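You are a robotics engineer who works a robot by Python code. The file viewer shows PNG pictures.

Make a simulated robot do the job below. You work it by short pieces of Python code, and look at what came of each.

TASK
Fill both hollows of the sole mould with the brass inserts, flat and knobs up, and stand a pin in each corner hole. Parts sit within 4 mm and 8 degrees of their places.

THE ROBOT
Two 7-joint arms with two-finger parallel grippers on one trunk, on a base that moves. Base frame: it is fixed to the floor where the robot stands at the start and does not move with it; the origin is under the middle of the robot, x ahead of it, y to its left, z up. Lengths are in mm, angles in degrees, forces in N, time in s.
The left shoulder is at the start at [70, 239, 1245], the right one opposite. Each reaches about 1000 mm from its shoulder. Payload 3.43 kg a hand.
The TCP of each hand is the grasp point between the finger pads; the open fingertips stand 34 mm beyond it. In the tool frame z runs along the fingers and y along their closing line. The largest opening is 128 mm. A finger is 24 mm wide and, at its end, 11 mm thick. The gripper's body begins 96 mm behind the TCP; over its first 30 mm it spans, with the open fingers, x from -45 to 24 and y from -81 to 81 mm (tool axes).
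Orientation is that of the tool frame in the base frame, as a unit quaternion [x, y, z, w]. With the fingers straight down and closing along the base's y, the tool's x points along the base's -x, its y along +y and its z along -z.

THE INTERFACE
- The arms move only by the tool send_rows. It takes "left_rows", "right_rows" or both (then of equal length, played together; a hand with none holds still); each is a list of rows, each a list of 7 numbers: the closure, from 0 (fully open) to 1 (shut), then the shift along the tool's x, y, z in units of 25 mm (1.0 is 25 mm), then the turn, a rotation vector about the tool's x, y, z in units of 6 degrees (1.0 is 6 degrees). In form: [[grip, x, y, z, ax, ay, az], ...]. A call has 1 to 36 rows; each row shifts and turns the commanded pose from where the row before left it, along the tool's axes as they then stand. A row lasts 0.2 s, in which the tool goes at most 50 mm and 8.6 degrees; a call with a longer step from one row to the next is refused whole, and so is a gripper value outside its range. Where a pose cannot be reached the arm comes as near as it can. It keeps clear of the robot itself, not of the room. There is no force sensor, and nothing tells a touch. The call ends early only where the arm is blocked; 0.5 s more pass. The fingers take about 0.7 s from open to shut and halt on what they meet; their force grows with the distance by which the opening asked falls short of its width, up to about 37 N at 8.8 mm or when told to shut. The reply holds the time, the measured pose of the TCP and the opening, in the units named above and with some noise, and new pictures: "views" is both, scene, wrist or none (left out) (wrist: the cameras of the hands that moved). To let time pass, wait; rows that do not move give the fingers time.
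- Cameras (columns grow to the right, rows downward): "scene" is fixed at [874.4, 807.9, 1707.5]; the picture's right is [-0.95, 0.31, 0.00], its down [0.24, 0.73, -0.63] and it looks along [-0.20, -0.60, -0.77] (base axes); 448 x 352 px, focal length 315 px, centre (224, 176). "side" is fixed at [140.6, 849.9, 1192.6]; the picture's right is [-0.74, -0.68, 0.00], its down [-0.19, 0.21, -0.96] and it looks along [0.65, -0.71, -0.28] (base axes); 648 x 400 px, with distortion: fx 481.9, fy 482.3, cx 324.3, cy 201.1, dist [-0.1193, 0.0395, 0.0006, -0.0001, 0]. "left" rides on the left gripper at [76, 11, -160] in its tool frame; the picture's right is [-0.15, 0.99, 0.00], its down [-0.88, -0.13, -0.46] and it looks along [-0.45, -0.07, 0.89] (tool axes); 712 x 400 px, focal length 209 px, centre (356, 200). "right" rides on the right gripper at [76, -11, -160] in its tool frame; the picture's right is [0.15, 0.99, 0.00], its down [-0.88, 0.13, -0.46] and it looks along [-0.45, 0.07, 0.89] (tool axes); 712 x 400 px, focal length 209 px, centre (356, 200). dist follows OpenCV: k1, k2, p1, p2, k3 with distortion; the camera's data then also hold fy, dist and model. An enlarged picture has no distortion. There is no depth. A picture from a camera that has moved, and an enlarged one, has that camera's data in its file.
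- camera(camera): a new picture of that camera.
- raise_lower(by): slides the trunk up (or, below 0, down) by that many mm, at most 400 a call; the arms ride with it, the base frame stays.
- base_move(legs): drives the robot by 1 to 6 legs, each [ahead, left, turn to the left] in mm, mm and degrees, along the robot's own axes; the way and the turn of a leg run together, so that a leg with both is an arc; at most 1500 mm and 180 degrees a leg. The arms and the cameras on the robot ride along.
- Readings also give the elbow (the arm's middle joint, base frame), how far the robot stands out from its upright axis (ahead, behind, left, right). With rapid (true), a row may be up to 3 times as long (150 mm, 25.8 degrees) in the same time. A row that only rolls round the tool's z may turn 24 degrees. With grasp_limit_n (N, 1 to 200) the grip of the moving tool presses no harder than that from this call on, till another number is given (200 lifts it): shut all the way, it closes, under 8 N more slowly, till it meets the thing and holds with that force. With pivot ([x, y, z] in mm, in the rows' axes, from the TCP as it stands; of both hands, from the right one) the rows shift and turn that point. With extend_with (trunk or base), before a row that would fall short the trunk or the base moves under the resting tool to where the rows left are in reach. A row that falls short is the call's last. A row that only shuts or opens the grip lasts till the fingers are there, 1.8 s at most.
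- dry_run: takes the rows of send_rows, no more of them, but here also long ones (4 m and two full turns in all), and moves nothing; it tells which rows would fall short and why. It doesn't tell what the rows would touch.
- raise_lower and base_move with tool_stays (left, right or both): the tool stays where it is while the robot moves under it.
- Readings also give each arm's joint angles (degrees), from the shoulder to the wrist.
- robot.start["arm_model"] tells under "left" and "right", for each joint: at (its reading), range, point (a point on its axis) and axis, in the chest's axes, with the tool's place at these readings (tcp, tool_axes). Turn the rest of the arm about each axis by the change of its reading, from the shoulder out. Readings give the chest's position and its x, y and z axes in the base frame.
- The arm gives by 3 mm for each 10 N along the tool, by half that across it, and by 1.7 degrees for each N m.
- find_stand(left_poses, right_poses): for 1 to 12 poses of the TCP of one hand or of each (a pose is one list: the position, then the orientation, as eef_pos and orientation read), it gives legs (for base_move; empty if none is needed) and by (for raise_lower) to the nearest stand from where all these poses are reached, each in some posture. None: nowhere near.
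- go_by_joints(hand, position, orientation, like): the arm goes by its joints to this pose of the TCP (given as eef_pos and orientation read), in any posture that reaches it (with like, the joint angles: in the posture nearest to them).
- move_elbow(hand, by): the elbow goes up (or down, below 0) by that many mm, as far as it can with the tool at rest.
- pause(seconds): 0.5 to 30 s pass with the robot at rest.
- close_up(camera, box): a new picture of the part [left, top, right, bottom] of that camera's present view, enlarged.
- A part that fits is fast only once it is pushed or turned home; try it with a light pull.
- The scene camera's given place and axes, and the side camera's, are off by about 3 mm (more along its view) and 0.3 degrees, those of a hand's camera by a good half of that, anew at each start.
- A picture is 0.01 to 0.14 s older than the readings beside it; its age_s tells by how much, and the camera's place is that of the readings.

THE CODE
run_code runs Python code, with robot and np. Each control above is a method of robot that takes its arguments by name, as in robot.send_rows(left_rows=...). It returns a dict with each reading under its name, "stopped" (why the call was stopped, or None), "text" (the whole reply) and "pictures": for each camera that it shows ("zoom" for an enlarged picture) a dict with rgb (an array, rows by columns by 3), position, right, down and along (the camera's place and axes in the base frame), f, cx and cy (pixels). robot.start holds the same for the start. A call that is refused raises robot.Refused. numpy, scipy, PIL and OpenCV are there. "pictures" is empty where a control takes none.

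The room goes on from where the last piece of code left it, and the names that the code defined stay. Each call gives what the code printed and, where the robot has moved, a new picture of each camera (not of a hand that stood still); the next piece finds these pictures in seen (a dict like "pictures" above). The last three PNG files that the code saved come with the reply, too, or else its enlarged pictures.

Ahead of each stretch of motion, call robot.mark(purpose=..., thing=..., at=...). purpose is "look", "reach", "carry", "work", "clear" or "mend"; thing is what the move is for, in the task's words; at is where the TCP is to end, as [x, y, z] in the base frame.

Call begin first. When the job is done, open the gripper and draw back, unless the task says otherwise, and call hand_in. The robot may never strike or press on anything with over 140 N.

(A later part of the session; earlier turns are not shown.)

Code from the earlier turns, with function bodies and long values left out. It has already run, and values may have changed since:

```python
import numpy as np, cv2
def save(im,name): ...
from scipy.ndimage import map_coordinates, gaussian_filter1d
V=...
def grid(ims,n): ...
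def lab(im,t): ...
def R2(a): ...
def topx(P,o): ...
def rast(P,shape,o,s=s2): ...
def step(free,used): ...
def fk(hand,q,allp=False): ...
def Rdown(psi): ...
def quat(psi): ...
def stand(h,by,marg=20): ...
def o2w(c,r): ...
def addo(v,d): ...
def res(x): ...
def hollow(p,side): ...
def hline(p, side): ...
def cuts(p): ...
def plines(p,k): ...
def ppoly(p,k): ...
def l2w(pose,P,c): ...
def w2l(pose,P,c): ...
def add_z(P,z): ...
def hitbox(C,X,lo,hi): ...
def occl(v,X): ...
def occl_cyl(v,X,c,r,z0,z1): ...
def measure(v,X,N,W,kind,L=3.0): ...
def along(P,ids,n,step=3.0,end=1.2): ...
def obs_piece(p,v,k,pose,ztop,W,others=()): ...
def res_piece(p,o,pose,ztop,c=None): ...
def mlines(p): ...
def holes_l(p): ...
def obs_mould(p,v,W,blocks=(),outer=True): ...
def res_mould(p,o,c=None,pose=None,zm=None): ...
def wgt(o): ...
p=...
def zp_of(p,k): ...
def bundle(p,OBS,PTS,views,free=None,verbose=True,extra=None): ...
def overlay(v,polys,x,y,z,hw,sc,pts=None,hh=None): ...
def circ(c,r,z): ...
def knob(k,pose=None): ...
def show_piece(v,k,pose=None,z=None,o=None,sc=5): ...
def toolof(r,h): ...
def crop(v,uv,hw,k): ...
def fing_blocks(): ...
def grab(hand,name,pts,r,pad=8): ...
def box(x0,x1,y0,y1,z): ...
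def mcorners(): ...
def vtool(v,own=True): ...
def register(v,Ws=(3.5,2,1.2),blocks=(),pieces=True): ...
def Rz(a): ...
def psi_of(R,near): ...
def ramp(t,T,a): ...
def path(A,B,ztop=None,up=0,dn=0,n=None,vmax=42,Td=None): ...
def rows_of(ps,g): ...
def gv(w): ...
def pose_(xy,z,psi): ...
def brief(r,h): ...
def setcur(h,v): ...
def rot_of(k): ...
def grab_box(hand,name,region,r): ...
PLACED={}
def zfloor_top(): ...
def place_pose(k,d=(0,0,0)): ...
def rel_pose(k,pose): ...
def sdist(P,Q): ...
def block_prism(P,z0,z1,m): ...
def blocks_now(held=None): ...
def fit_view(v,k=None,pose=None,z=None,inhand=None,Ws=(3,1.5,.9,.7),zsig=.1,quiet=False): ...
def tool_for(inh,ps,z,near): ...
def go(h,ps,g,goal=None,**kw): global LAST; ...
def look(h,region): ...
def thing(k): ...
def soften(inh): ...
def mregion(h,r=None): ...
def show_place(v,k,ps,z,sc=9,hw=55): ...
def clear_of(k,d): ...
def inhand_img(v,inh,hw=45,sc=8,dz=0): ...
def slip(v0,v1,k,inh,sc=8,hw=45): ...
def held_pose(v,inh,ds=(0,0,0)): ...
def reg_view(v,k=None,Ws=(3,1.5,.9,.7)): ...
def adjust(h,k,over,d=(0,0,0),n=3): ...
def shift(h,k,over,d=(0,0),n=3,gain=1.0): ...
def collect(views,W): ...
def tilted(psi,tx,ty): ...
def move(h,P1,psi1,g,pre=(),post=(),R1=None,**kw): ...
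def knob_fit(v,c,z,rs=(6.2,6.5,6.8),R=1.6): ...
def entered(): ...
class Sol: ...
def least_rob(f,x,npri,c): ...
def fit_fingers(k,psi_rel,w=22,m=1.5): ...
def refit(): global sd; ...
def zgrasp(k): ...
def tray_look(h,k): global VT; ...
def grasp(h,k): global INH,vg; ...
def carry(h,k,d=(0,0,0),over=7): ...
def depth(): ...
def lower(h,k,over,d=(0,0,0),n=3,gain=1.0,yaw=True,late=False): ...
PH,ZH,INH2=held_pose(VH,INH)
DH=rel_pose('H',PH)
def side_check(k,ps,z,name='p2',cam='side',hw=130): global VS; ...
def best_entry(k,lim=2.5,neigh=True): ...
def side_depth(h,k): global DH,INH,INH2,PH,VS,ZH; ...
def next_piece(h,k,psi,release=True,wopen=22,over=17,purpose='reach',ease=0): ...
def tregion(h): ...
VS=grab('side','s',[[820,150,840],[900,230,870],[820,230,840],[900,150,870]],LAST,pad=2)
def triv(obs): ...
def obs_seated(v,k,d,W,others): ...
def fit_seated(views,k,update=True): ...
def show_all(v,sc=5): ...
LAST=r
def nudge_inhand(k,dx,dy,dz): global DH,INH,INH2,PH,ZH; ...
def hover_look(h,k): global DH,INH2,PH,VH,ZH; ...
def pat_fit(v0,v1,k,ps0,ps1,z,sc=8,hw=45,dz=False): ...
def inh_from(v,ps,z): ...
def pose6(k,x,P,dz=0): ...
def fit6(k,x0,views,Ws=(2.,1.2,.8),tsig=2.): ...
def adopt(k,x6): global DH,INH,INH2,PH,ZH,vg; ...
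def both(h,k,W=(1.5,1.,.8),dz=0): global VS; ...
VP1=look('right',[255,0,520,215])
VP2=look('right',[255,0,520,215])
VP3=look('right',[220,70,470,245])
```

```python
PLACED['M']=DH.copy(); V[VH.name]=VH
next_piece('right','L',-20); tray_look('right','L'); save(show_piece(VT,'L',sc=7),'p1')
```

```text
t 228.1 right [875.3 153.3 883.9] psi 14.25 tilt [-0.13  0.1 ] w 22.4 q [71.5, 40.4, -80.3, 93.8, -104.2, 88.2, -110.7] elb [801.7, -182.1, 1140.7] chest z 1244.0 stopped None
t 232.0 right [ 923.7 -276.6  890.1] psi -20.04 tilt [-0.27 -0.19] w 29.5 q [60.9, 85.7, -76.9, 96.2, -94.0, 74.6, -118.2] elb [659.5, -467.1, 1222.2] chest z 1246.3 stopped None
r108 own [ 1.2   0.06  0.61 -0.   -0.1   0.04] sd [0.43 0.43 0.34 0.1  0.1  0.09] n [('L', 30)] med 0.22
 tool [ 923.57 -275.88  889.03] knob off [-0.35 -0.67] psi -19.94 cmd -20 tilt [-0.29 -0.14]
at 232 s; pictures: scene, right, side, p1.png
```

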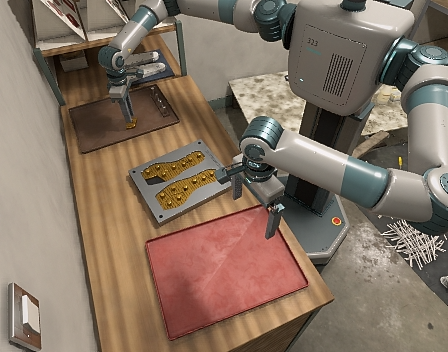

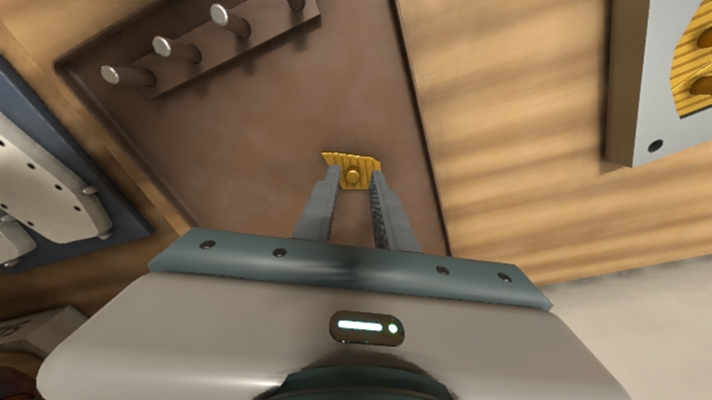

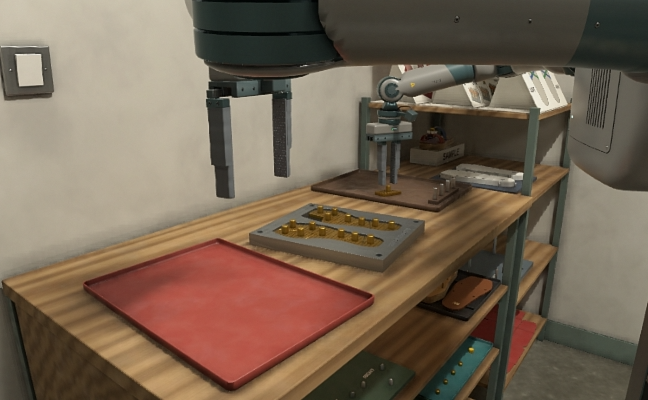

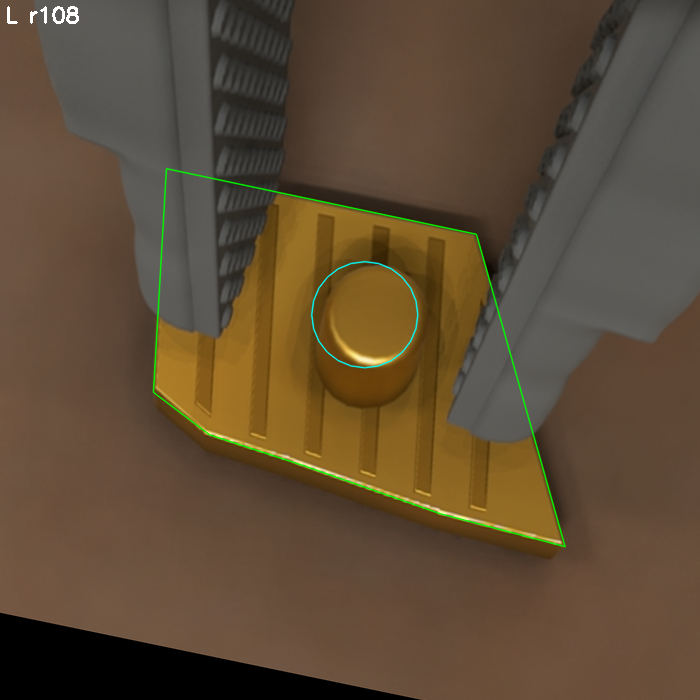

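```python
k='L'
VP4=look('right',[90,0,712,205]); fit_view(VP4); V[VP4.name]=VP4
s,dx,dy,r_=knob_fit(VT,knob(k),zp_of(p,k)+p['kh'][0]-.4,R=2.2); print(s,dx,dy,r_); p['kn'+k]=p['kn'+k]+np.array([dx,dy])@R2(p['ps'+k][2])
grasp('right',k)
vg=look('right',[300,0,712,215]); ps1,z_,INH=fit_view(vg,k,p['ps'+k],zp_of(p,k)); setcur('right',vg)
ps2,im=pat_fit(VT,vg,k,p['ps'+k],ps1,zp_of(p,k)); print(ps1-p['ps'+k],ps2-p['ps'+k]); save(im,'p1')
i2=inh_from(vg,ps2,zp_of(p,k)); P_,Rt_=vtool(vg); print(np.round(i2[0],2),'knob in tool',Rt_.T@(add_z(knob(k,ps2),zp_of(p,k)+10)-P_))
save(np.hstack([show_piece(vg,k,ps1,zp_of(p,k),None,sc=7),show_piece(vg,k,ps2,zp_of(p,k),None,sc=7)]),'p2')
```

```text
r109 own [ 1.1   0.24  0.29 -0.03 -0.12  0.04] sd [0.22 0.21 0.26 0.06 0.05 0.01] n [('m', 38), ('L', 30)] med 0.34
0.6632805885545262 0.20000000000000195 -1.5999999999999996 6.5
knob fit 0.66 0.0 0.0 6.5
t 233.5 right [ 923.1 -277.7  872. ] psi -20.04 tilt [-0.38 -0.17] w 13.8 q [59.3, 85.3, -77.7, 95.3, -94.3, 72.1, -118.4] elb [659.6, -468.3, 1216.8] chest z 1246.3 stopped None
r110 own [ 0.1  -0.18  0.38 -0.01 -0.    0.  ] sd [0.86 0.79 0.5  0.12 0.12 0.12] n [] med 0.2
 piece L shift [-0.36 -1.08 -0.06  0.01] sd [0.95 0.96 0.18 0.1 ] z 832.17 [(9, 5, 0.0), (10, 6, 0.02), (11, 3, -0.03), (12, 2, 0.01), (13, 6, 0.02), (28, 7, 0.02), (29, 2, 0.0)]
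 in hand [-0.49  2.52 39.21] [54.91  0.26 -0.24]
r111 own [ 0.89 -0.23  0.11 -0.03 -0.1  -0.04] sd [0.55 0.53 0.32 0.07 0.05 0.08] n [('m', 30)] med 0.22
 piece L shift [-0.32  0.05 -0.03  0.01] sd [0.41 0.41 0.16 0.1 ] z 832.18 [(9, 5, 0.01), (10, 6, 0.02), (11, 3, -0.03), (12, 2, 0.02), (13, 6, 0.0), (28, 8, 0.04), (29, 3, 0.01)]
 pattern [ 0.03 -0.03 -0.02] 0.95 39360
[-0.31709969  0.05264167 -0.02553779] [-0.28277237  0.08534214 -0.04557601]
[-0.56  2.55 39.42] knob in tool [-0.60497348  0.11603918 29.42772959]
at 234 s; pictures: scene, right, side, p2.png
```

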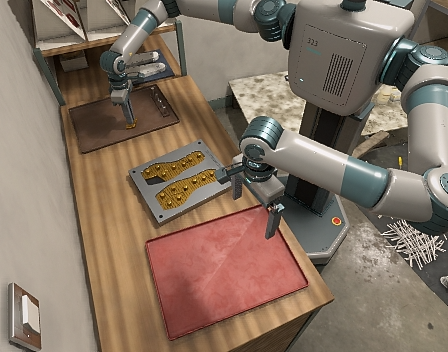

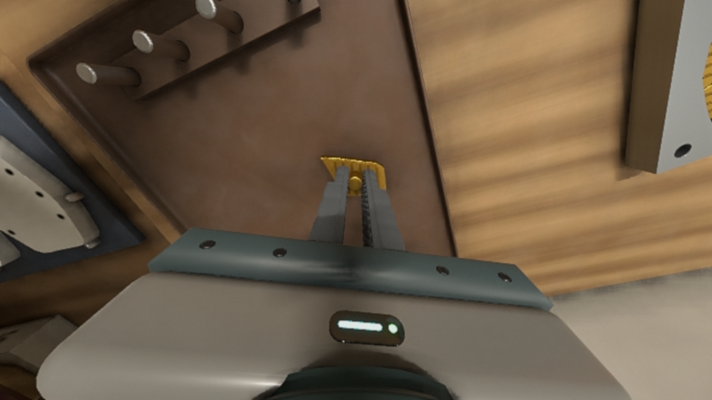

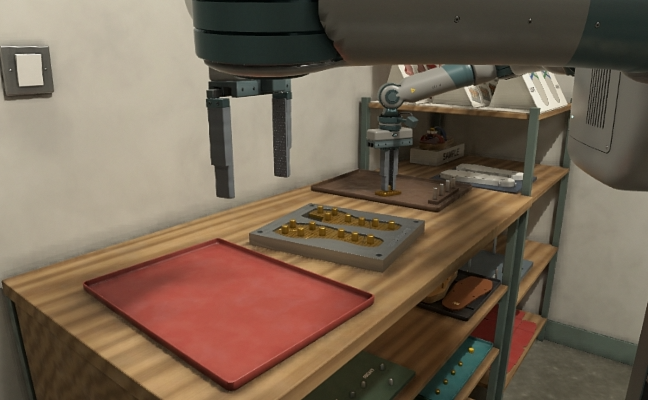

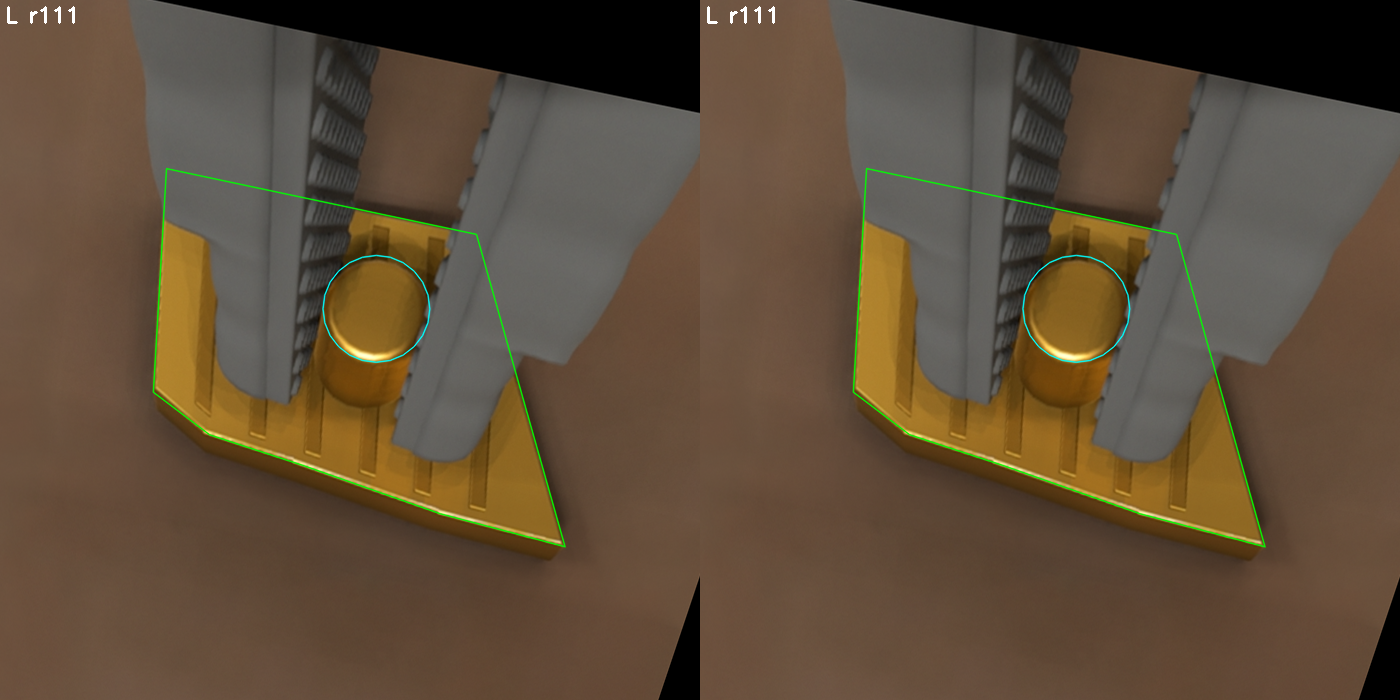

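```python
INH=i2
carry('right','L',d=np.array([0.2,-0.6,0.])); hover_look('right','L'); x6=both('right','L')
```

```text
t 237.2 right [886.4  73.  901.8] psi -92.11 tilt [0. 0.] w 13.7 q [68.2, 50.3, -74.9, 100.4, -104.1, 90.2, -8.4] elb [788.9, -255.5, 1144.7] chest z 1250.2 stopped None
r112 own [ 0.66 -0.48 -0.98  0.05  0.02 -0.01] sd [0.1  0.13 0.07 0.03 0.02 0.01] n [('m', 131)] med 0.37
 slip [ 0.09 -0.29  0.19] 0.47 off place [ 0.74 -1.89  0.09] bottom over rim 6.68 {'wall': 0.24, 'A': 1.11, 'O': -0.26} tool tilt [-0.02  0.13]
 fit6 [ 8.8933e+02  7.2050e+01  8.6194e+02  1.4240e+01  2.6100e+00 -6.3000e-01] sd [0.08 0.15 0.27 0.2  0.92 0.41] n [39, 28] med 0.46
 rel [ 0.94 -2.54 -0.04] dz -0.92
at 237 s; pictures: scene, right, side, p1.png, p2.png
```

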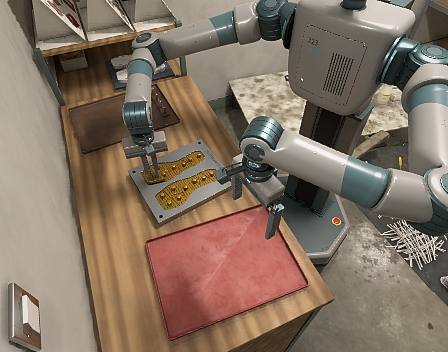

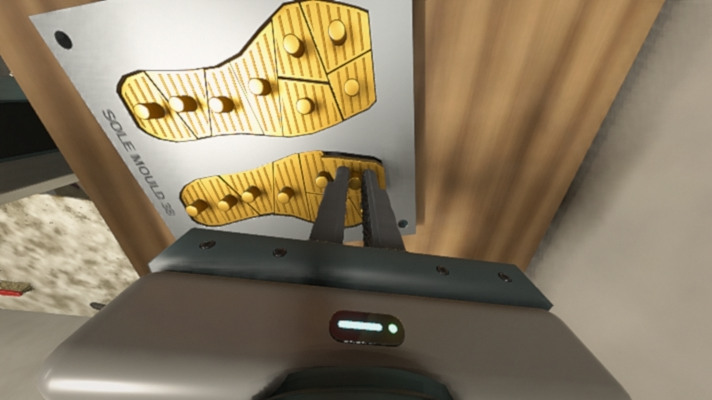

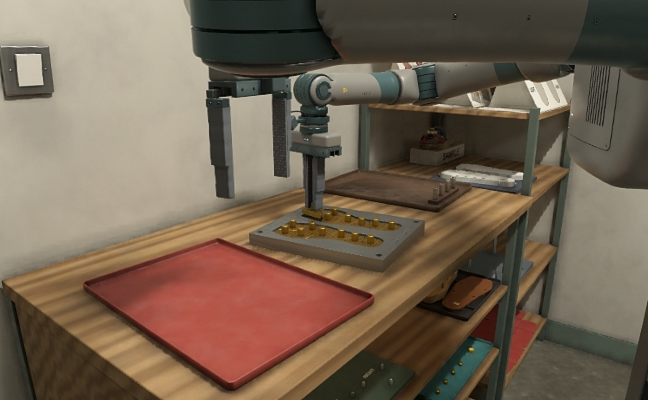

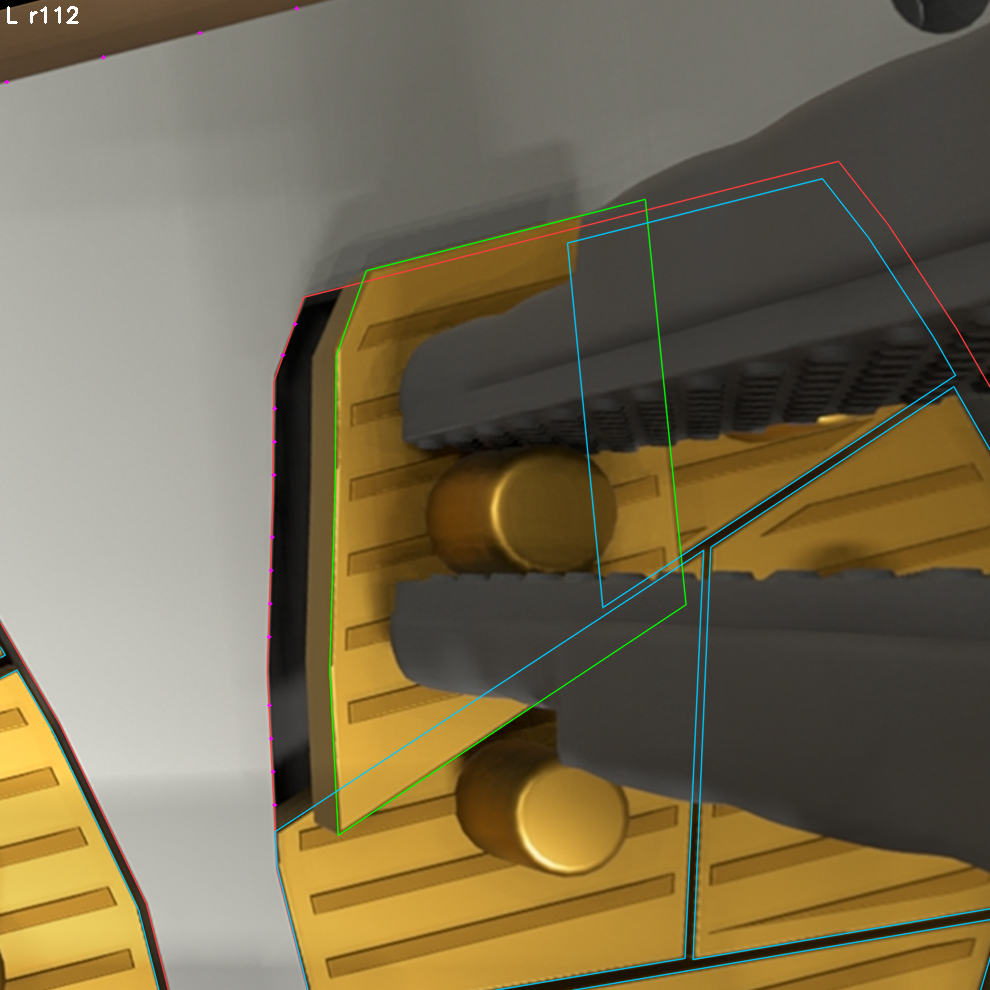

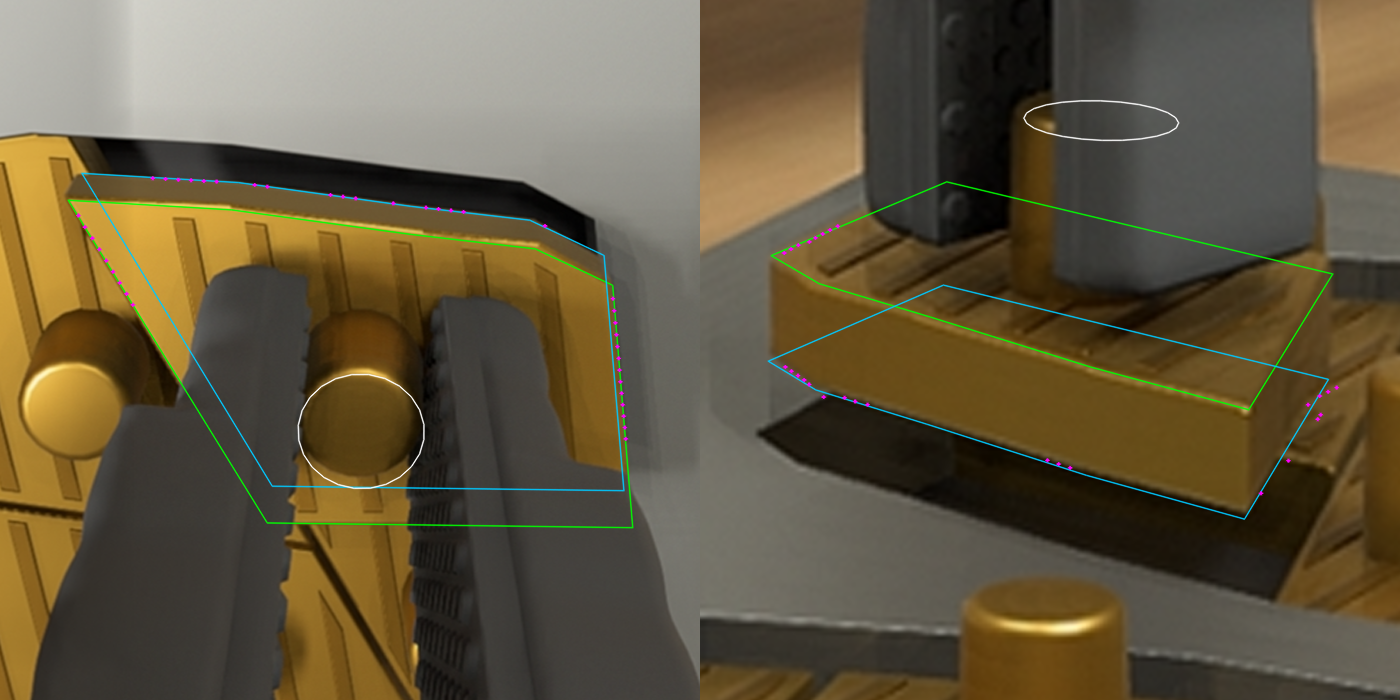

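```python
x7=fit6('L',np.array([PH[0],PH[1],ZH,PH[2],0,0]),[VH,VS],(1.,.7,.6),tsig=.15); print(rel_pose('L',x7[[0,1,3]]),x7[2]-ZH)
side_check('L',PH,ZH,'p3')
a,_=inhand_img(vg,INH,45,8); b,_=inhand_img(VH,INH,45,8); save(np.hstack([a,b]),'p1')
```

```text
fit6 [8.8917e+02 7.2500e+01 8.6276e+02 1.4110e+01 4.0000e-02 2.0000e-02] sd [0.06 0.07 0.12 0.15 0.15 0.15] n [43, 27] med 0.51
[ 0.89992653 -2.07282803 -0.16483564] -0.09971021491185184
at 237 s; pictures: p2.png, p3.png, p1.png
```

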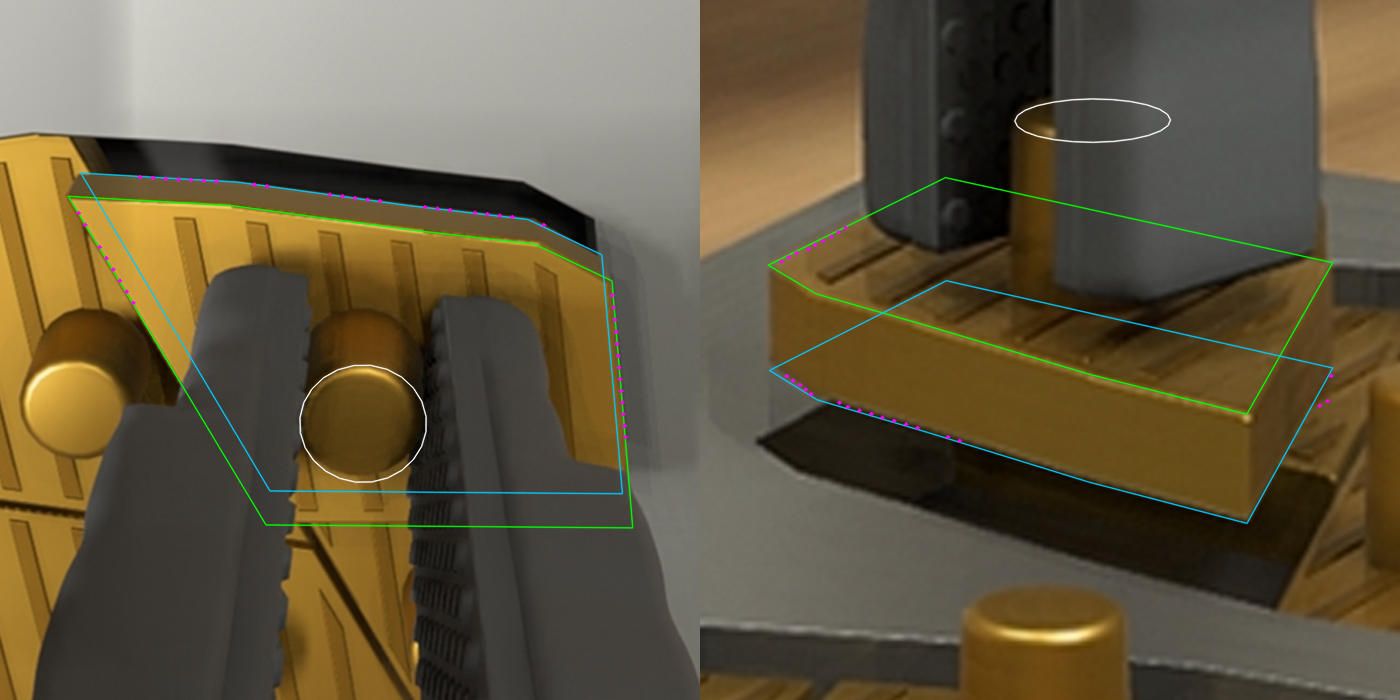

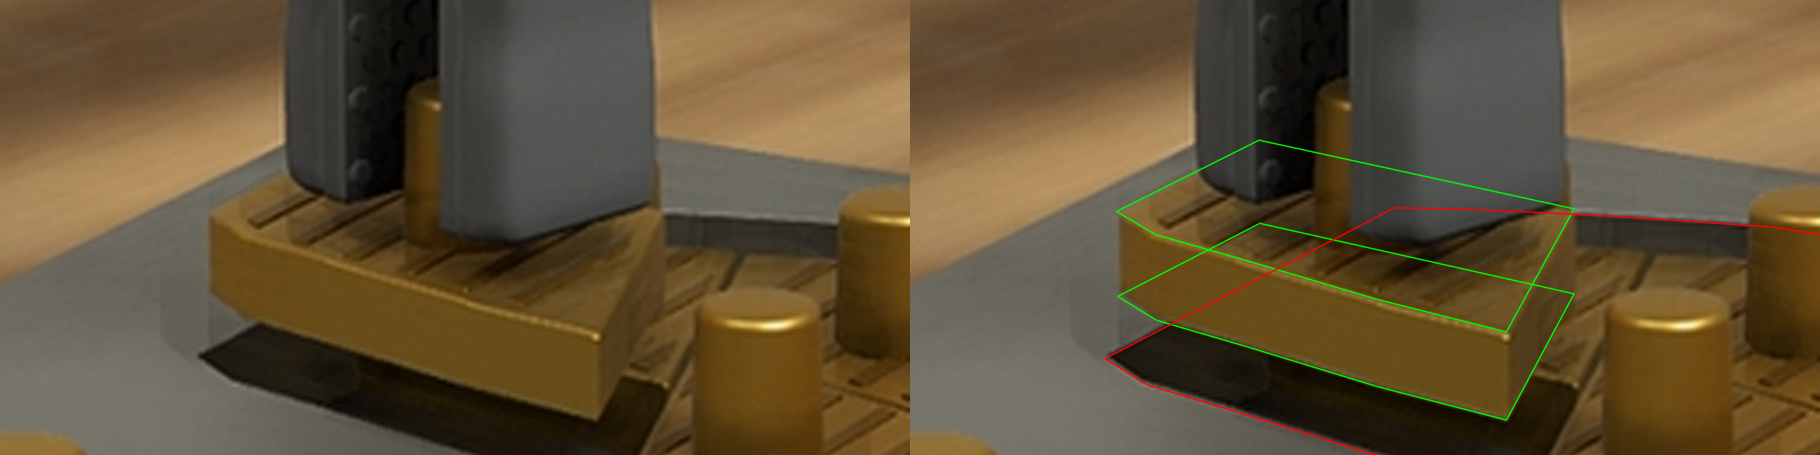

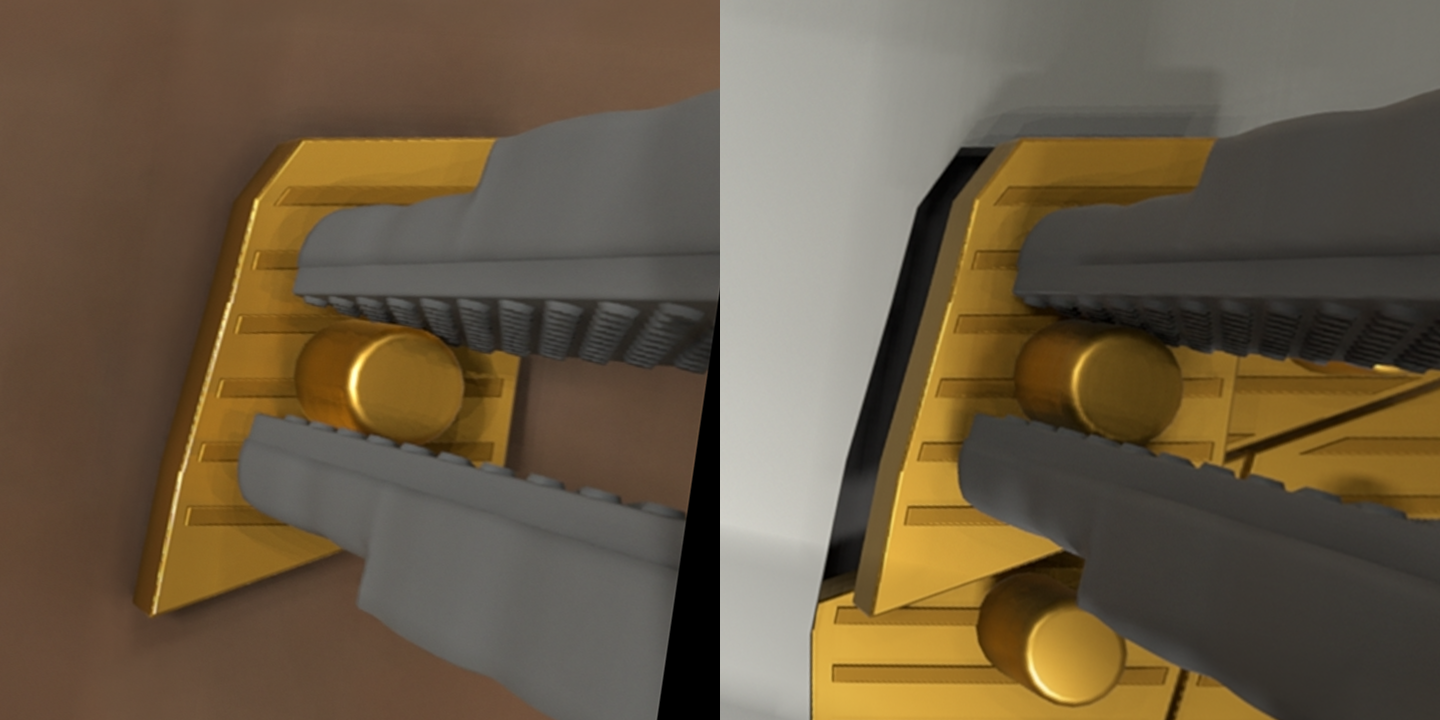

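```python
xb=x7.copy(); xb[[0,1,3]]=.5*x7[[0,1,3]]+.5*PH; adopt('L',xb)
lower('right','L',-1.8,d=(-0.55,-0.4,0),n=4)
```

```text
adopted [-0.63  2.65 39.52] [ 0.82 -1.98 -0.04] 6.58 {'wall': 0.2, 'A': 1.23, 'O': -0.3}
t 238.3 right [882.8  74.1 894.3] psi -92.11 tilt [0. 0.] w 13.7 q [67.5, 50.2, -75.2, 100.3, -104.7, 89.6, -8.3] elb [786.9, -255.3, 1138.0] chest z 1250.2 stopped None
r113 own [ 1.52 -0.66 -1.42 -0.03  0.05  0.05] sd [0.11 0.15 0.07 0.03 0.02 0.02] n [('m', 110)] med 0.39
 slip [ 0.   -0.01 -0.  ] 0.98 off place [-0.89 -1.05 -0.01] bottom over rim -1.62 {'wall': 1.91, 'A': -0.1, 'O': 0.35} tool tilt [-0.03  0.13]
 asked [-1.72  1.19 -8.38] 0 error [-0.16 -0.72  0.18]
at 238 s; pictures: scene, right, side, p1.png
```

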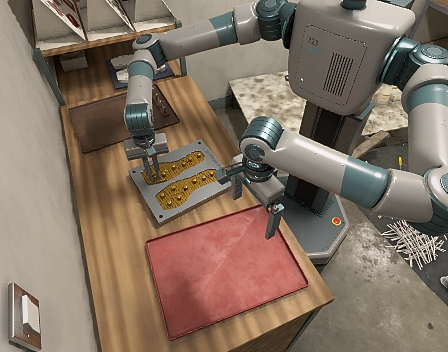

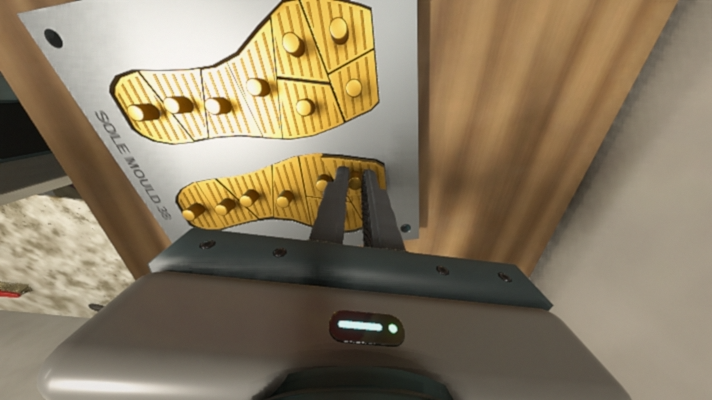

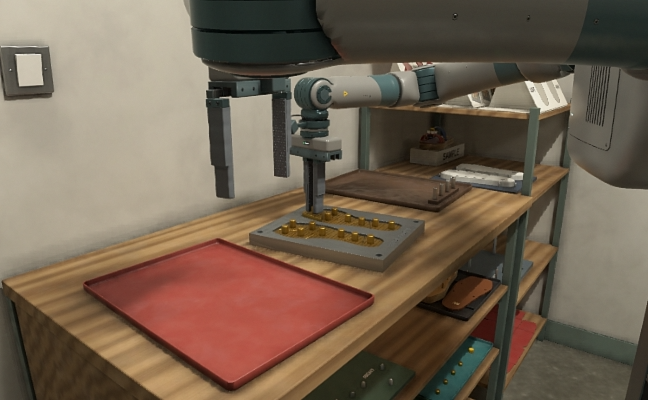

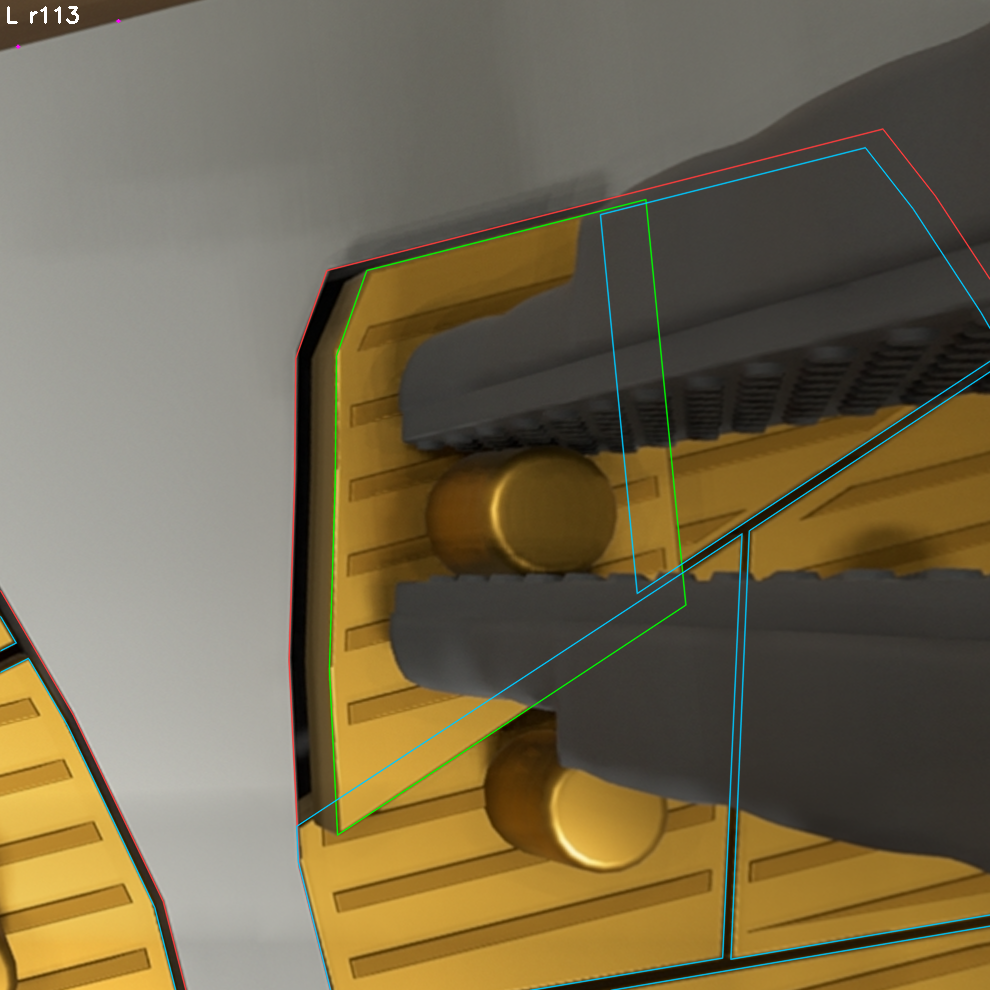

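```python
lower('right','L',-6.0,d=(0.2,-0.05,0),n=4,yaw=False)
```

```text
t 239.2 right [884.1  74.2 890.7] psi -92.11 tilt [0. 0.] w 13.7 q [68.5, 50.1, -76.8, 100.1, -104.2, 88.6, -8.1] elb [788.0, -250.6, 1143.0] chest z 1245.4 stopped None
r114 own [ 1.05 -0.06 -0.81  0.    0.03 -0.02] sd [0.1  0.14 0.06 0.03 0.02 0.02] n [('m', 118)] med 0.36
 slip [ 0.01 -0.01  0.  ] 0.97 off place [-0.18  0.57  0.01] bottom over rim -5.54 {'wall': 0.51, 'A': 1.09, 'O': 2.05} tool tilt [-0.01  0.1 ]
 asked [ 0.81  1.24 -4.38] 0 error [-0.53  0.52  0.46]
at 239 s; pictures: scene, right, side, p1.png
```

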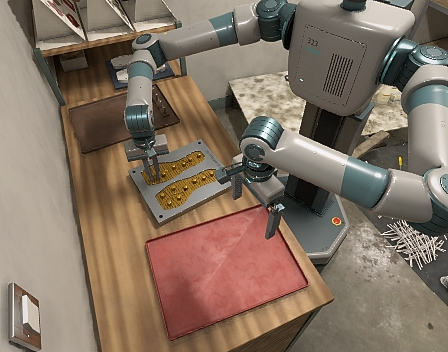

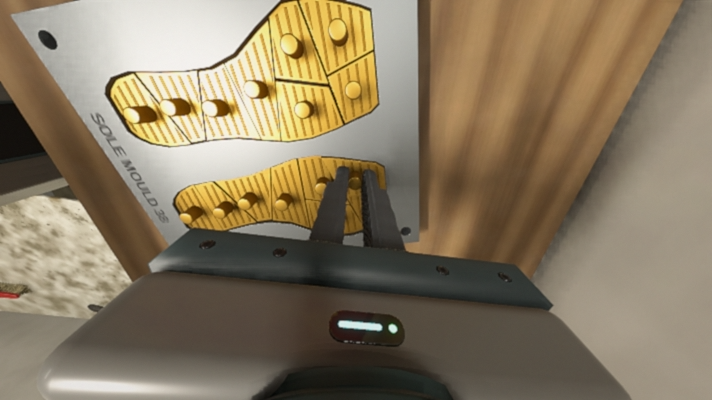

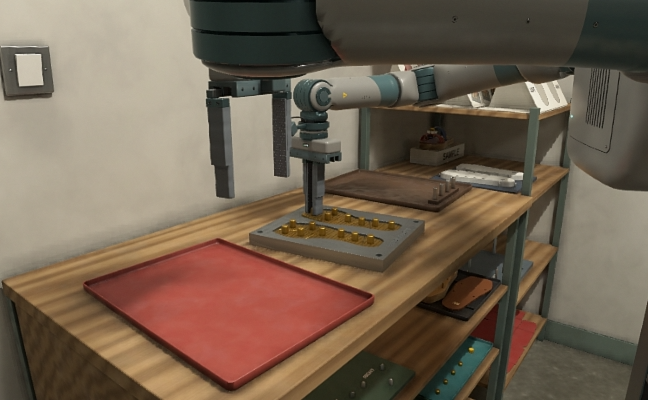

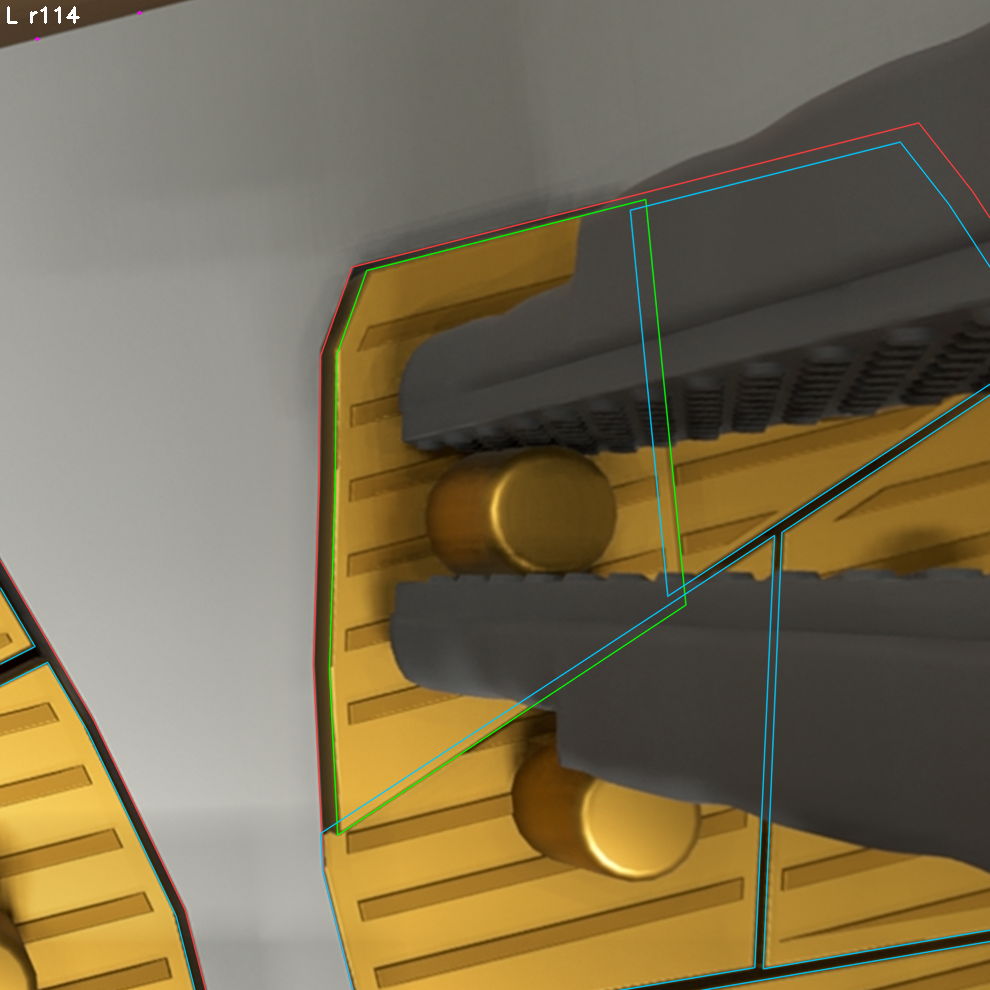

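```python
P_,Rt_=vtool(VH)
for w in (14,22):
    for sg in (1,-1):
        Q=np.array([[x,sg*y,34] for x,y in((-12,w/2),(12,w/2),(12,w/2+11),(-12,w/2+11))]); X=P_+Q@Rt_.T
        print(w,sg,np.round(sdist(hollow(p,1),w2l(p['mp'],X[:,:2],0)),1),[(j,round(-sdist(X[:,:2],[knob(j,place_pose(j,PLACED[j]))])[0]-7,1)) for j in 'AOE'])
lower('right','L',-13.9,d=(-0.1,0.0,0),n=3,yaw=False)
```

```text
14 1 [27.9  5.8  5.8 17.4] [('A', np.float64(31.3)), ('O', np.float64(22.7)), ('E', np.float64(40.5))]
14 -1 [29.6  5.6  5.5 29.4] [('A', np.float64(6.4)), ('O', np.float64(33.5)), ('E', np.float64(34.7))]
22 1 [24.1  5.9  4.6 13.6] [('A', np.float64(35.3)), ('O', np.float64(22.6)), ('E', np.float64(42.5))]
22 -1 [29.6  5.6  5.1 29. ] [('A', np.float64(2.5)), ('O', np.float64(36.4)), ('E', np.float64(34.7))]
t 240.1 right [883.5  75.2 882.2] psi -92.11 tilt [-0.08  0.08] w 13.7 q [67.9, 49.9, -77.0, 99.6, -104.7, 87.9, -8.4] elb [786.7, -249.8, 1140.6] chest z 1245.4 stopped None
r115 own [ 1.48 -0.22 -0.57  0.08  0.01  0.  ] sd [0.1  0.14 0.07 0.03 0.02 0.02] n [('m', 99)] med 0.42
 slip [-0.   -0.02  0.01] 0.93 off place [ 0.2   0.22 -0.02] bottom over rim -13.58 {'wall': 0.73, 'A': 1.35, 'O': 1.77} tool tilt [-0.05  0.13]
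 asked [ 0.22 -0.53 -8.36] 0 error [0.27 0.27 0.32]
at 240 s; pictures: scene, right, side, p1.png
```

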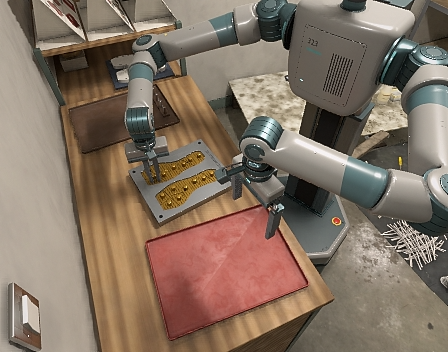

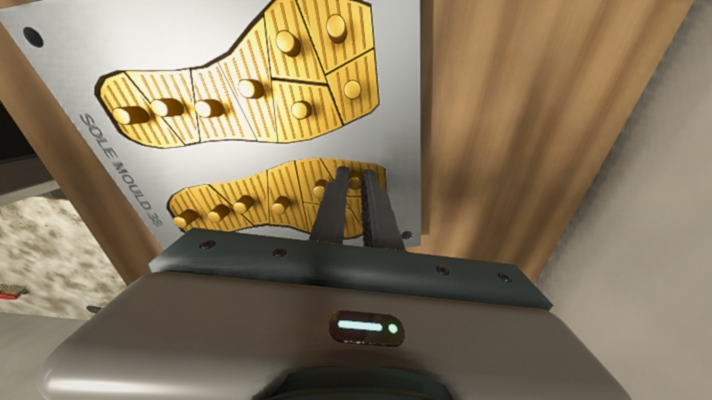

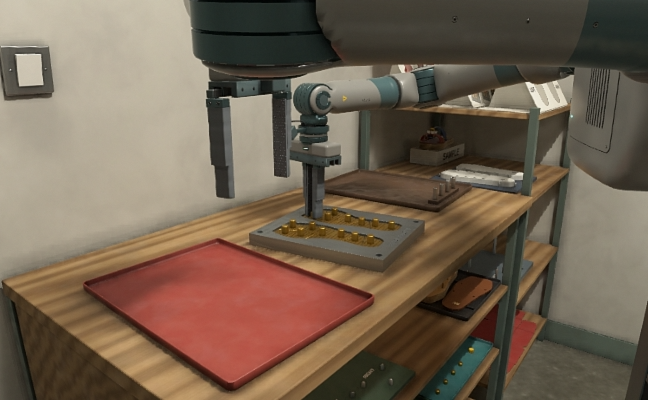

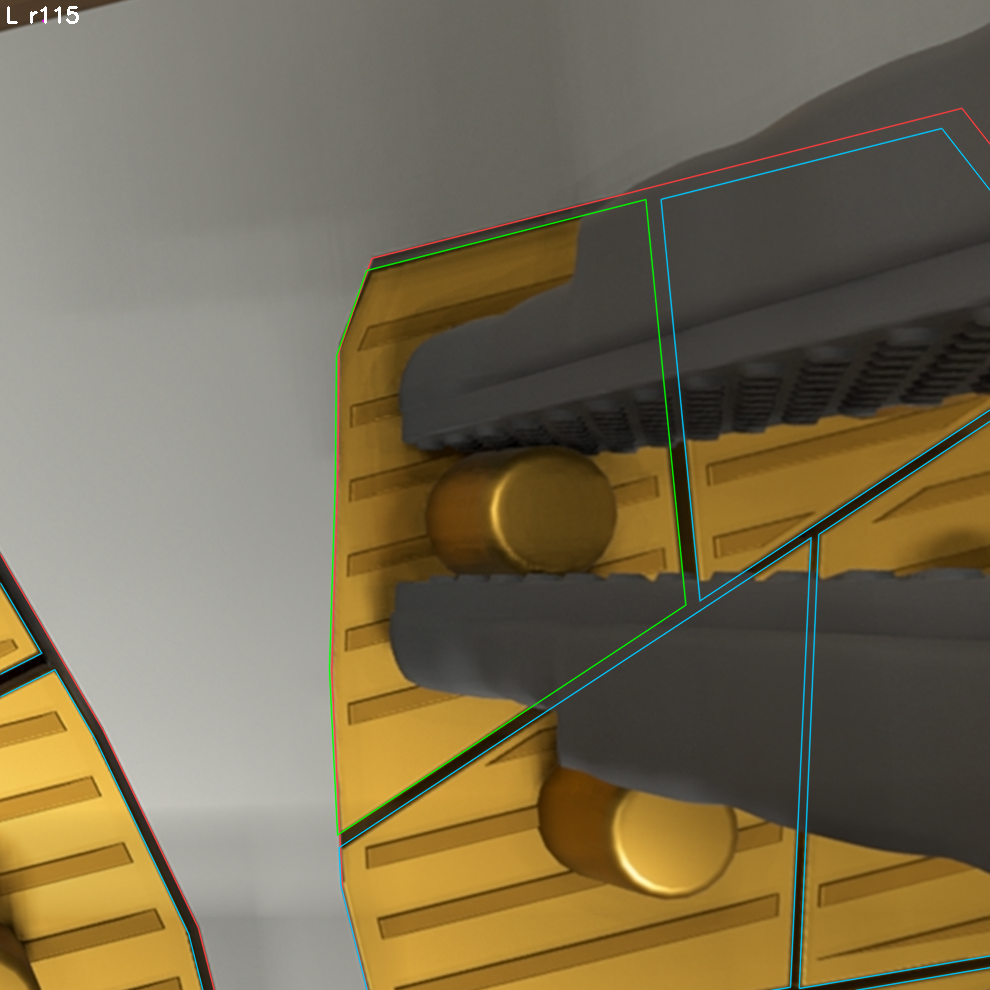

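```python
PLACED['L']=DH.copy(); V[VH.name]=VH
PIN=np.array([(776,-293),(783,-341),(790,-389),(796,-437)],float)
VSP=grab('side','sp',[np.array([x,y,z]) for x,y in PIN for z in(815,875)],LAST,pad=6); VSP.tools=[]
def cropv(v,X,hw,size=330,draw=None):
    c=v.proj(np.array(X,float)); C,_=v.pose(); s=size/2/(hw*v.f/((X-C)@v.pose()[1][2]))
    M=np.array([[s,0,size/2-s*c[0]],[0,s,size/2-s*c[1]]]); im=cv2.warpAffine(v.im,M,(size,size),flags=cv2.INTER_CUBIC)
    for Q,col in (draw or []):
        u=v.proj(Q)*s+M[:,2]
        if len(Q)>0: cv2.polylines(im,[np.round(u*16).astype('i4')],len(Q)>2,col,1,cv2.LINE_AA,4)
    return im
ims=[lab(cropv(v,np.array([*q,850.]),32),v.name) for v in(VP1,VP3,VP4,VSP) for q in PIN]
save(grid(ims,4),'p1')
```

```text
at 240 s; pictures: p1.png
```

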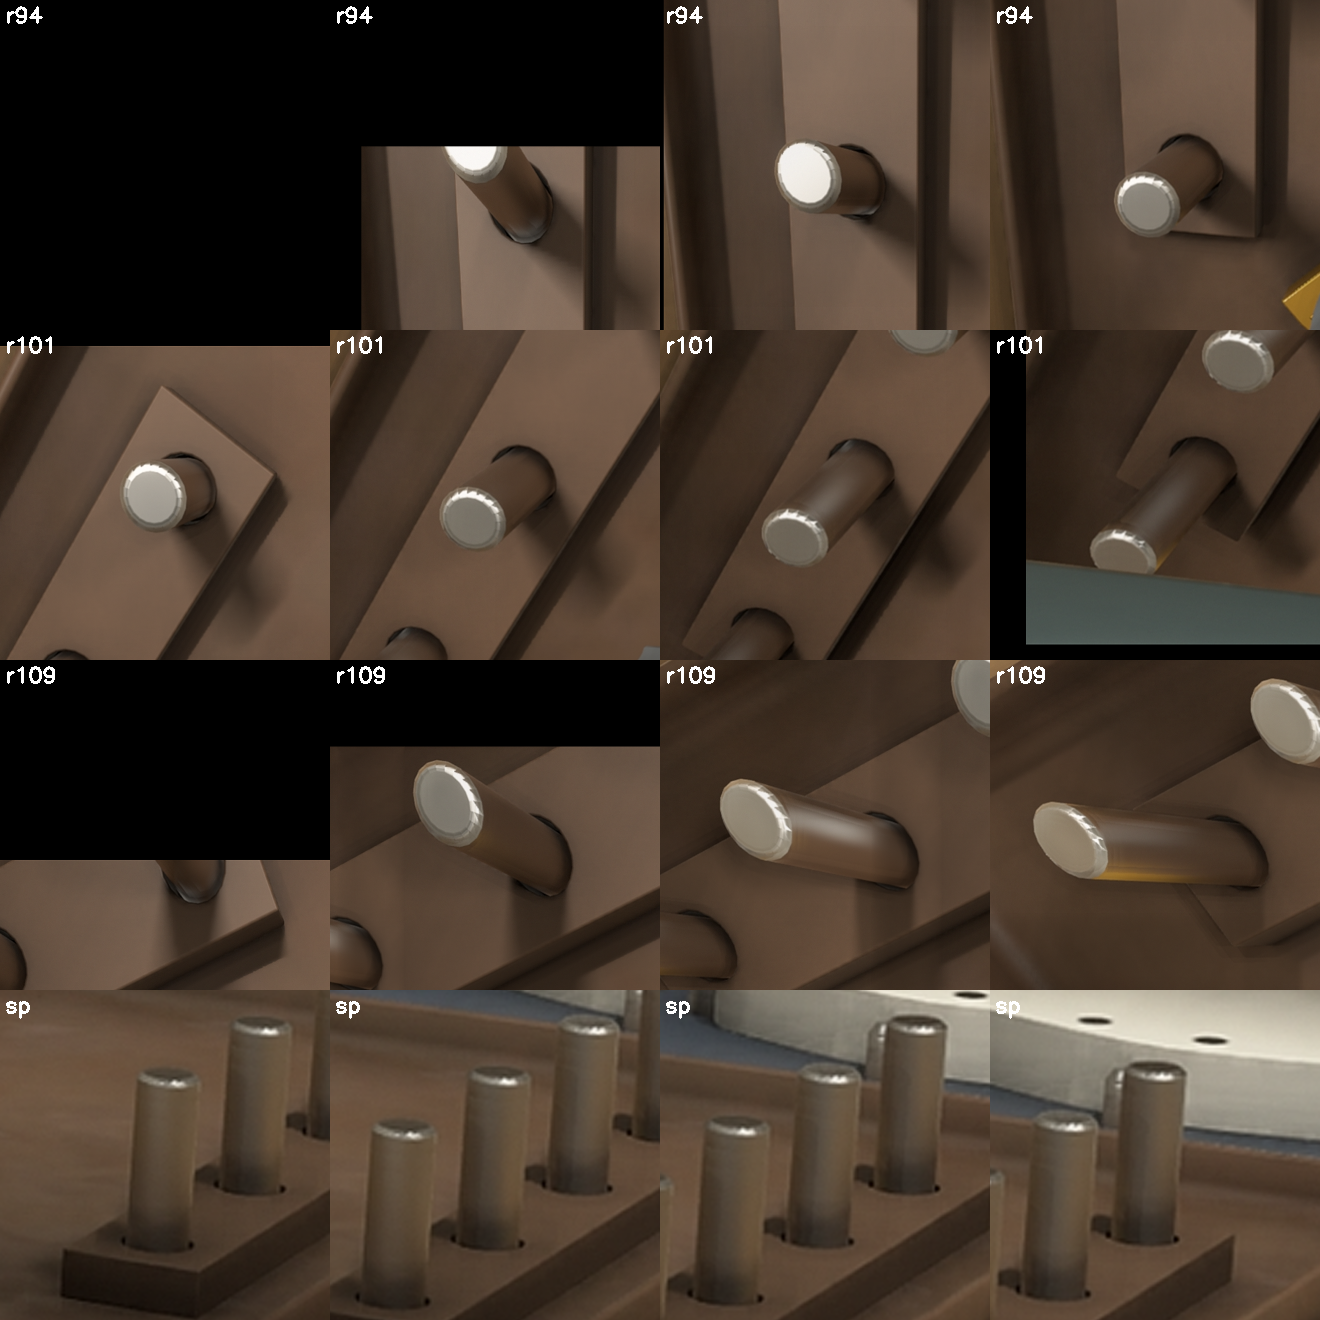

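```python
src='''
def ring_edge(v,c,z,r,W=1.5,n=48):
    """outer edge of the grey chamfer against the brown around it"""
    a=np.linspace(0,2*np.pi,n,endpoint=False); U=np.stack([np.cos(a),np.sin(a),0*a],1); t=np.arange(-W-1,W+1,.05)
    X=np.array([*c,z])+U[:,None]*(r+t)[None,:,None]; im=v.samp(X).astype(float); g=gaussian_filter1d(im[...,2],3,axis=1,order=1,mode='nearest')/(gaussian_filter1d(im[...,2],3,axis=1,mode='nearest')+25)
    brown=gaussian_filter1d((im[...,0]-im[...,2])/(im.sum(-1)+9),3,axis=1,mode='nearest'); gb=np.gradient(brown,axis=1)
    sc=np.where(abs(t)<=W,gb,-1); j=sc.argmax(1); ok=(sc.max(1)>.002)&(abs(t[j])<W-.1)&~occl(v,X[np.arange(n),j])
    return v.proj(X[np.arange(n),j])[ok]
def fit_tops(views,PIN,z=867.,r=6.):
    x=np.r_[PIN.ravel(),z,r]
    for W in(3.5,2,1.2,.9):
        O=[(v,i,ring_edge(v,x[2*i:2*i+2],x[-2],x[-1],W)) for v in views for i in range(len(PIN))]; O=[o for o in O if len(o[2])>12]
        def f(y):
            own={v.name:y[len(x)+3*j:len(x)+3*j+3] for j,v in enumerate(views)}
            return np.concatenate([(np.linalg.norm(v.back(uv,y[len(x)-2]+own[v.name][2])[:,:2]-own[v.name][:2]-y[2*i:2*i+2],axis=1)-y[len(x)-1])/.15 for v,i,uv in O]+[y[len(x):]/.35])
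        s=least_rob(f,np.r_[x,np.zeros(3*len(views))],3*len(views),1.5); x=s.x[:len(x)]
    print(np.round(x,2),np.round(s.x[len(x):],2),[(v.name,i,len(uv)) for v,i,uv in O],np.round(np.median(abs(s.fun)),2),np.round(np.sqrt(np.diag(np.linalg.inv(s.jac.T@s.jac)))[:len(x)],2))
    return x[:-2].reshape(-1,2),x[-2],x[-1]
'''
open('model18.py','w').write(src); exec(src)
PIN,ZPT,RP=fit_tops([VP1,VP2,VP3,VP4],PIN+[0,0])
def pin_draw(c,z1,z0,r=6.): return [(circ(c,r,z1),(0,255,0)),(circ(c,r,z0),(0,200,255))]
ims=[lab(cropv(v,np.array([*q,850.]),30,draw=pin_draw(q,ZPT,832.2,RP)),v.name) for v in(VP1,VP3,VP4,VSP) for q in PIN]
save(grid(ims,4),'p1'); print(np.linalg.norm(np.diff(PIN,axis=0),axis=1))
```

```text
[ 776.68 -292.58  783.95 -341.91  791.57 -391.43  799.33 -441.04  864.2
    5.89] [-0.17  0.23  0.24  0.62 -0.33 -0.08 -0.12  0.12 -0.26 -0.33 -0.02  0.1 ] [('r94', 1, 20), ('r94', 2, 45), ('r94', 3, 48), ('r96', 2, 34), ('r96', 3, 38), ('r101', 0, 43), ('r101', 1, 48), ('r101', 2, 48), ('r109', 1, 46), ('r109', 2, 46), ('r109', 3, 48)] 1.0 [0.25 0.22 0.23 0.19 0.21 0.26 0.2  0.37 0.53 0.02]
[49.8550042  50.10294346 50.21964537]
at 240 s; pictures: p1.png
```

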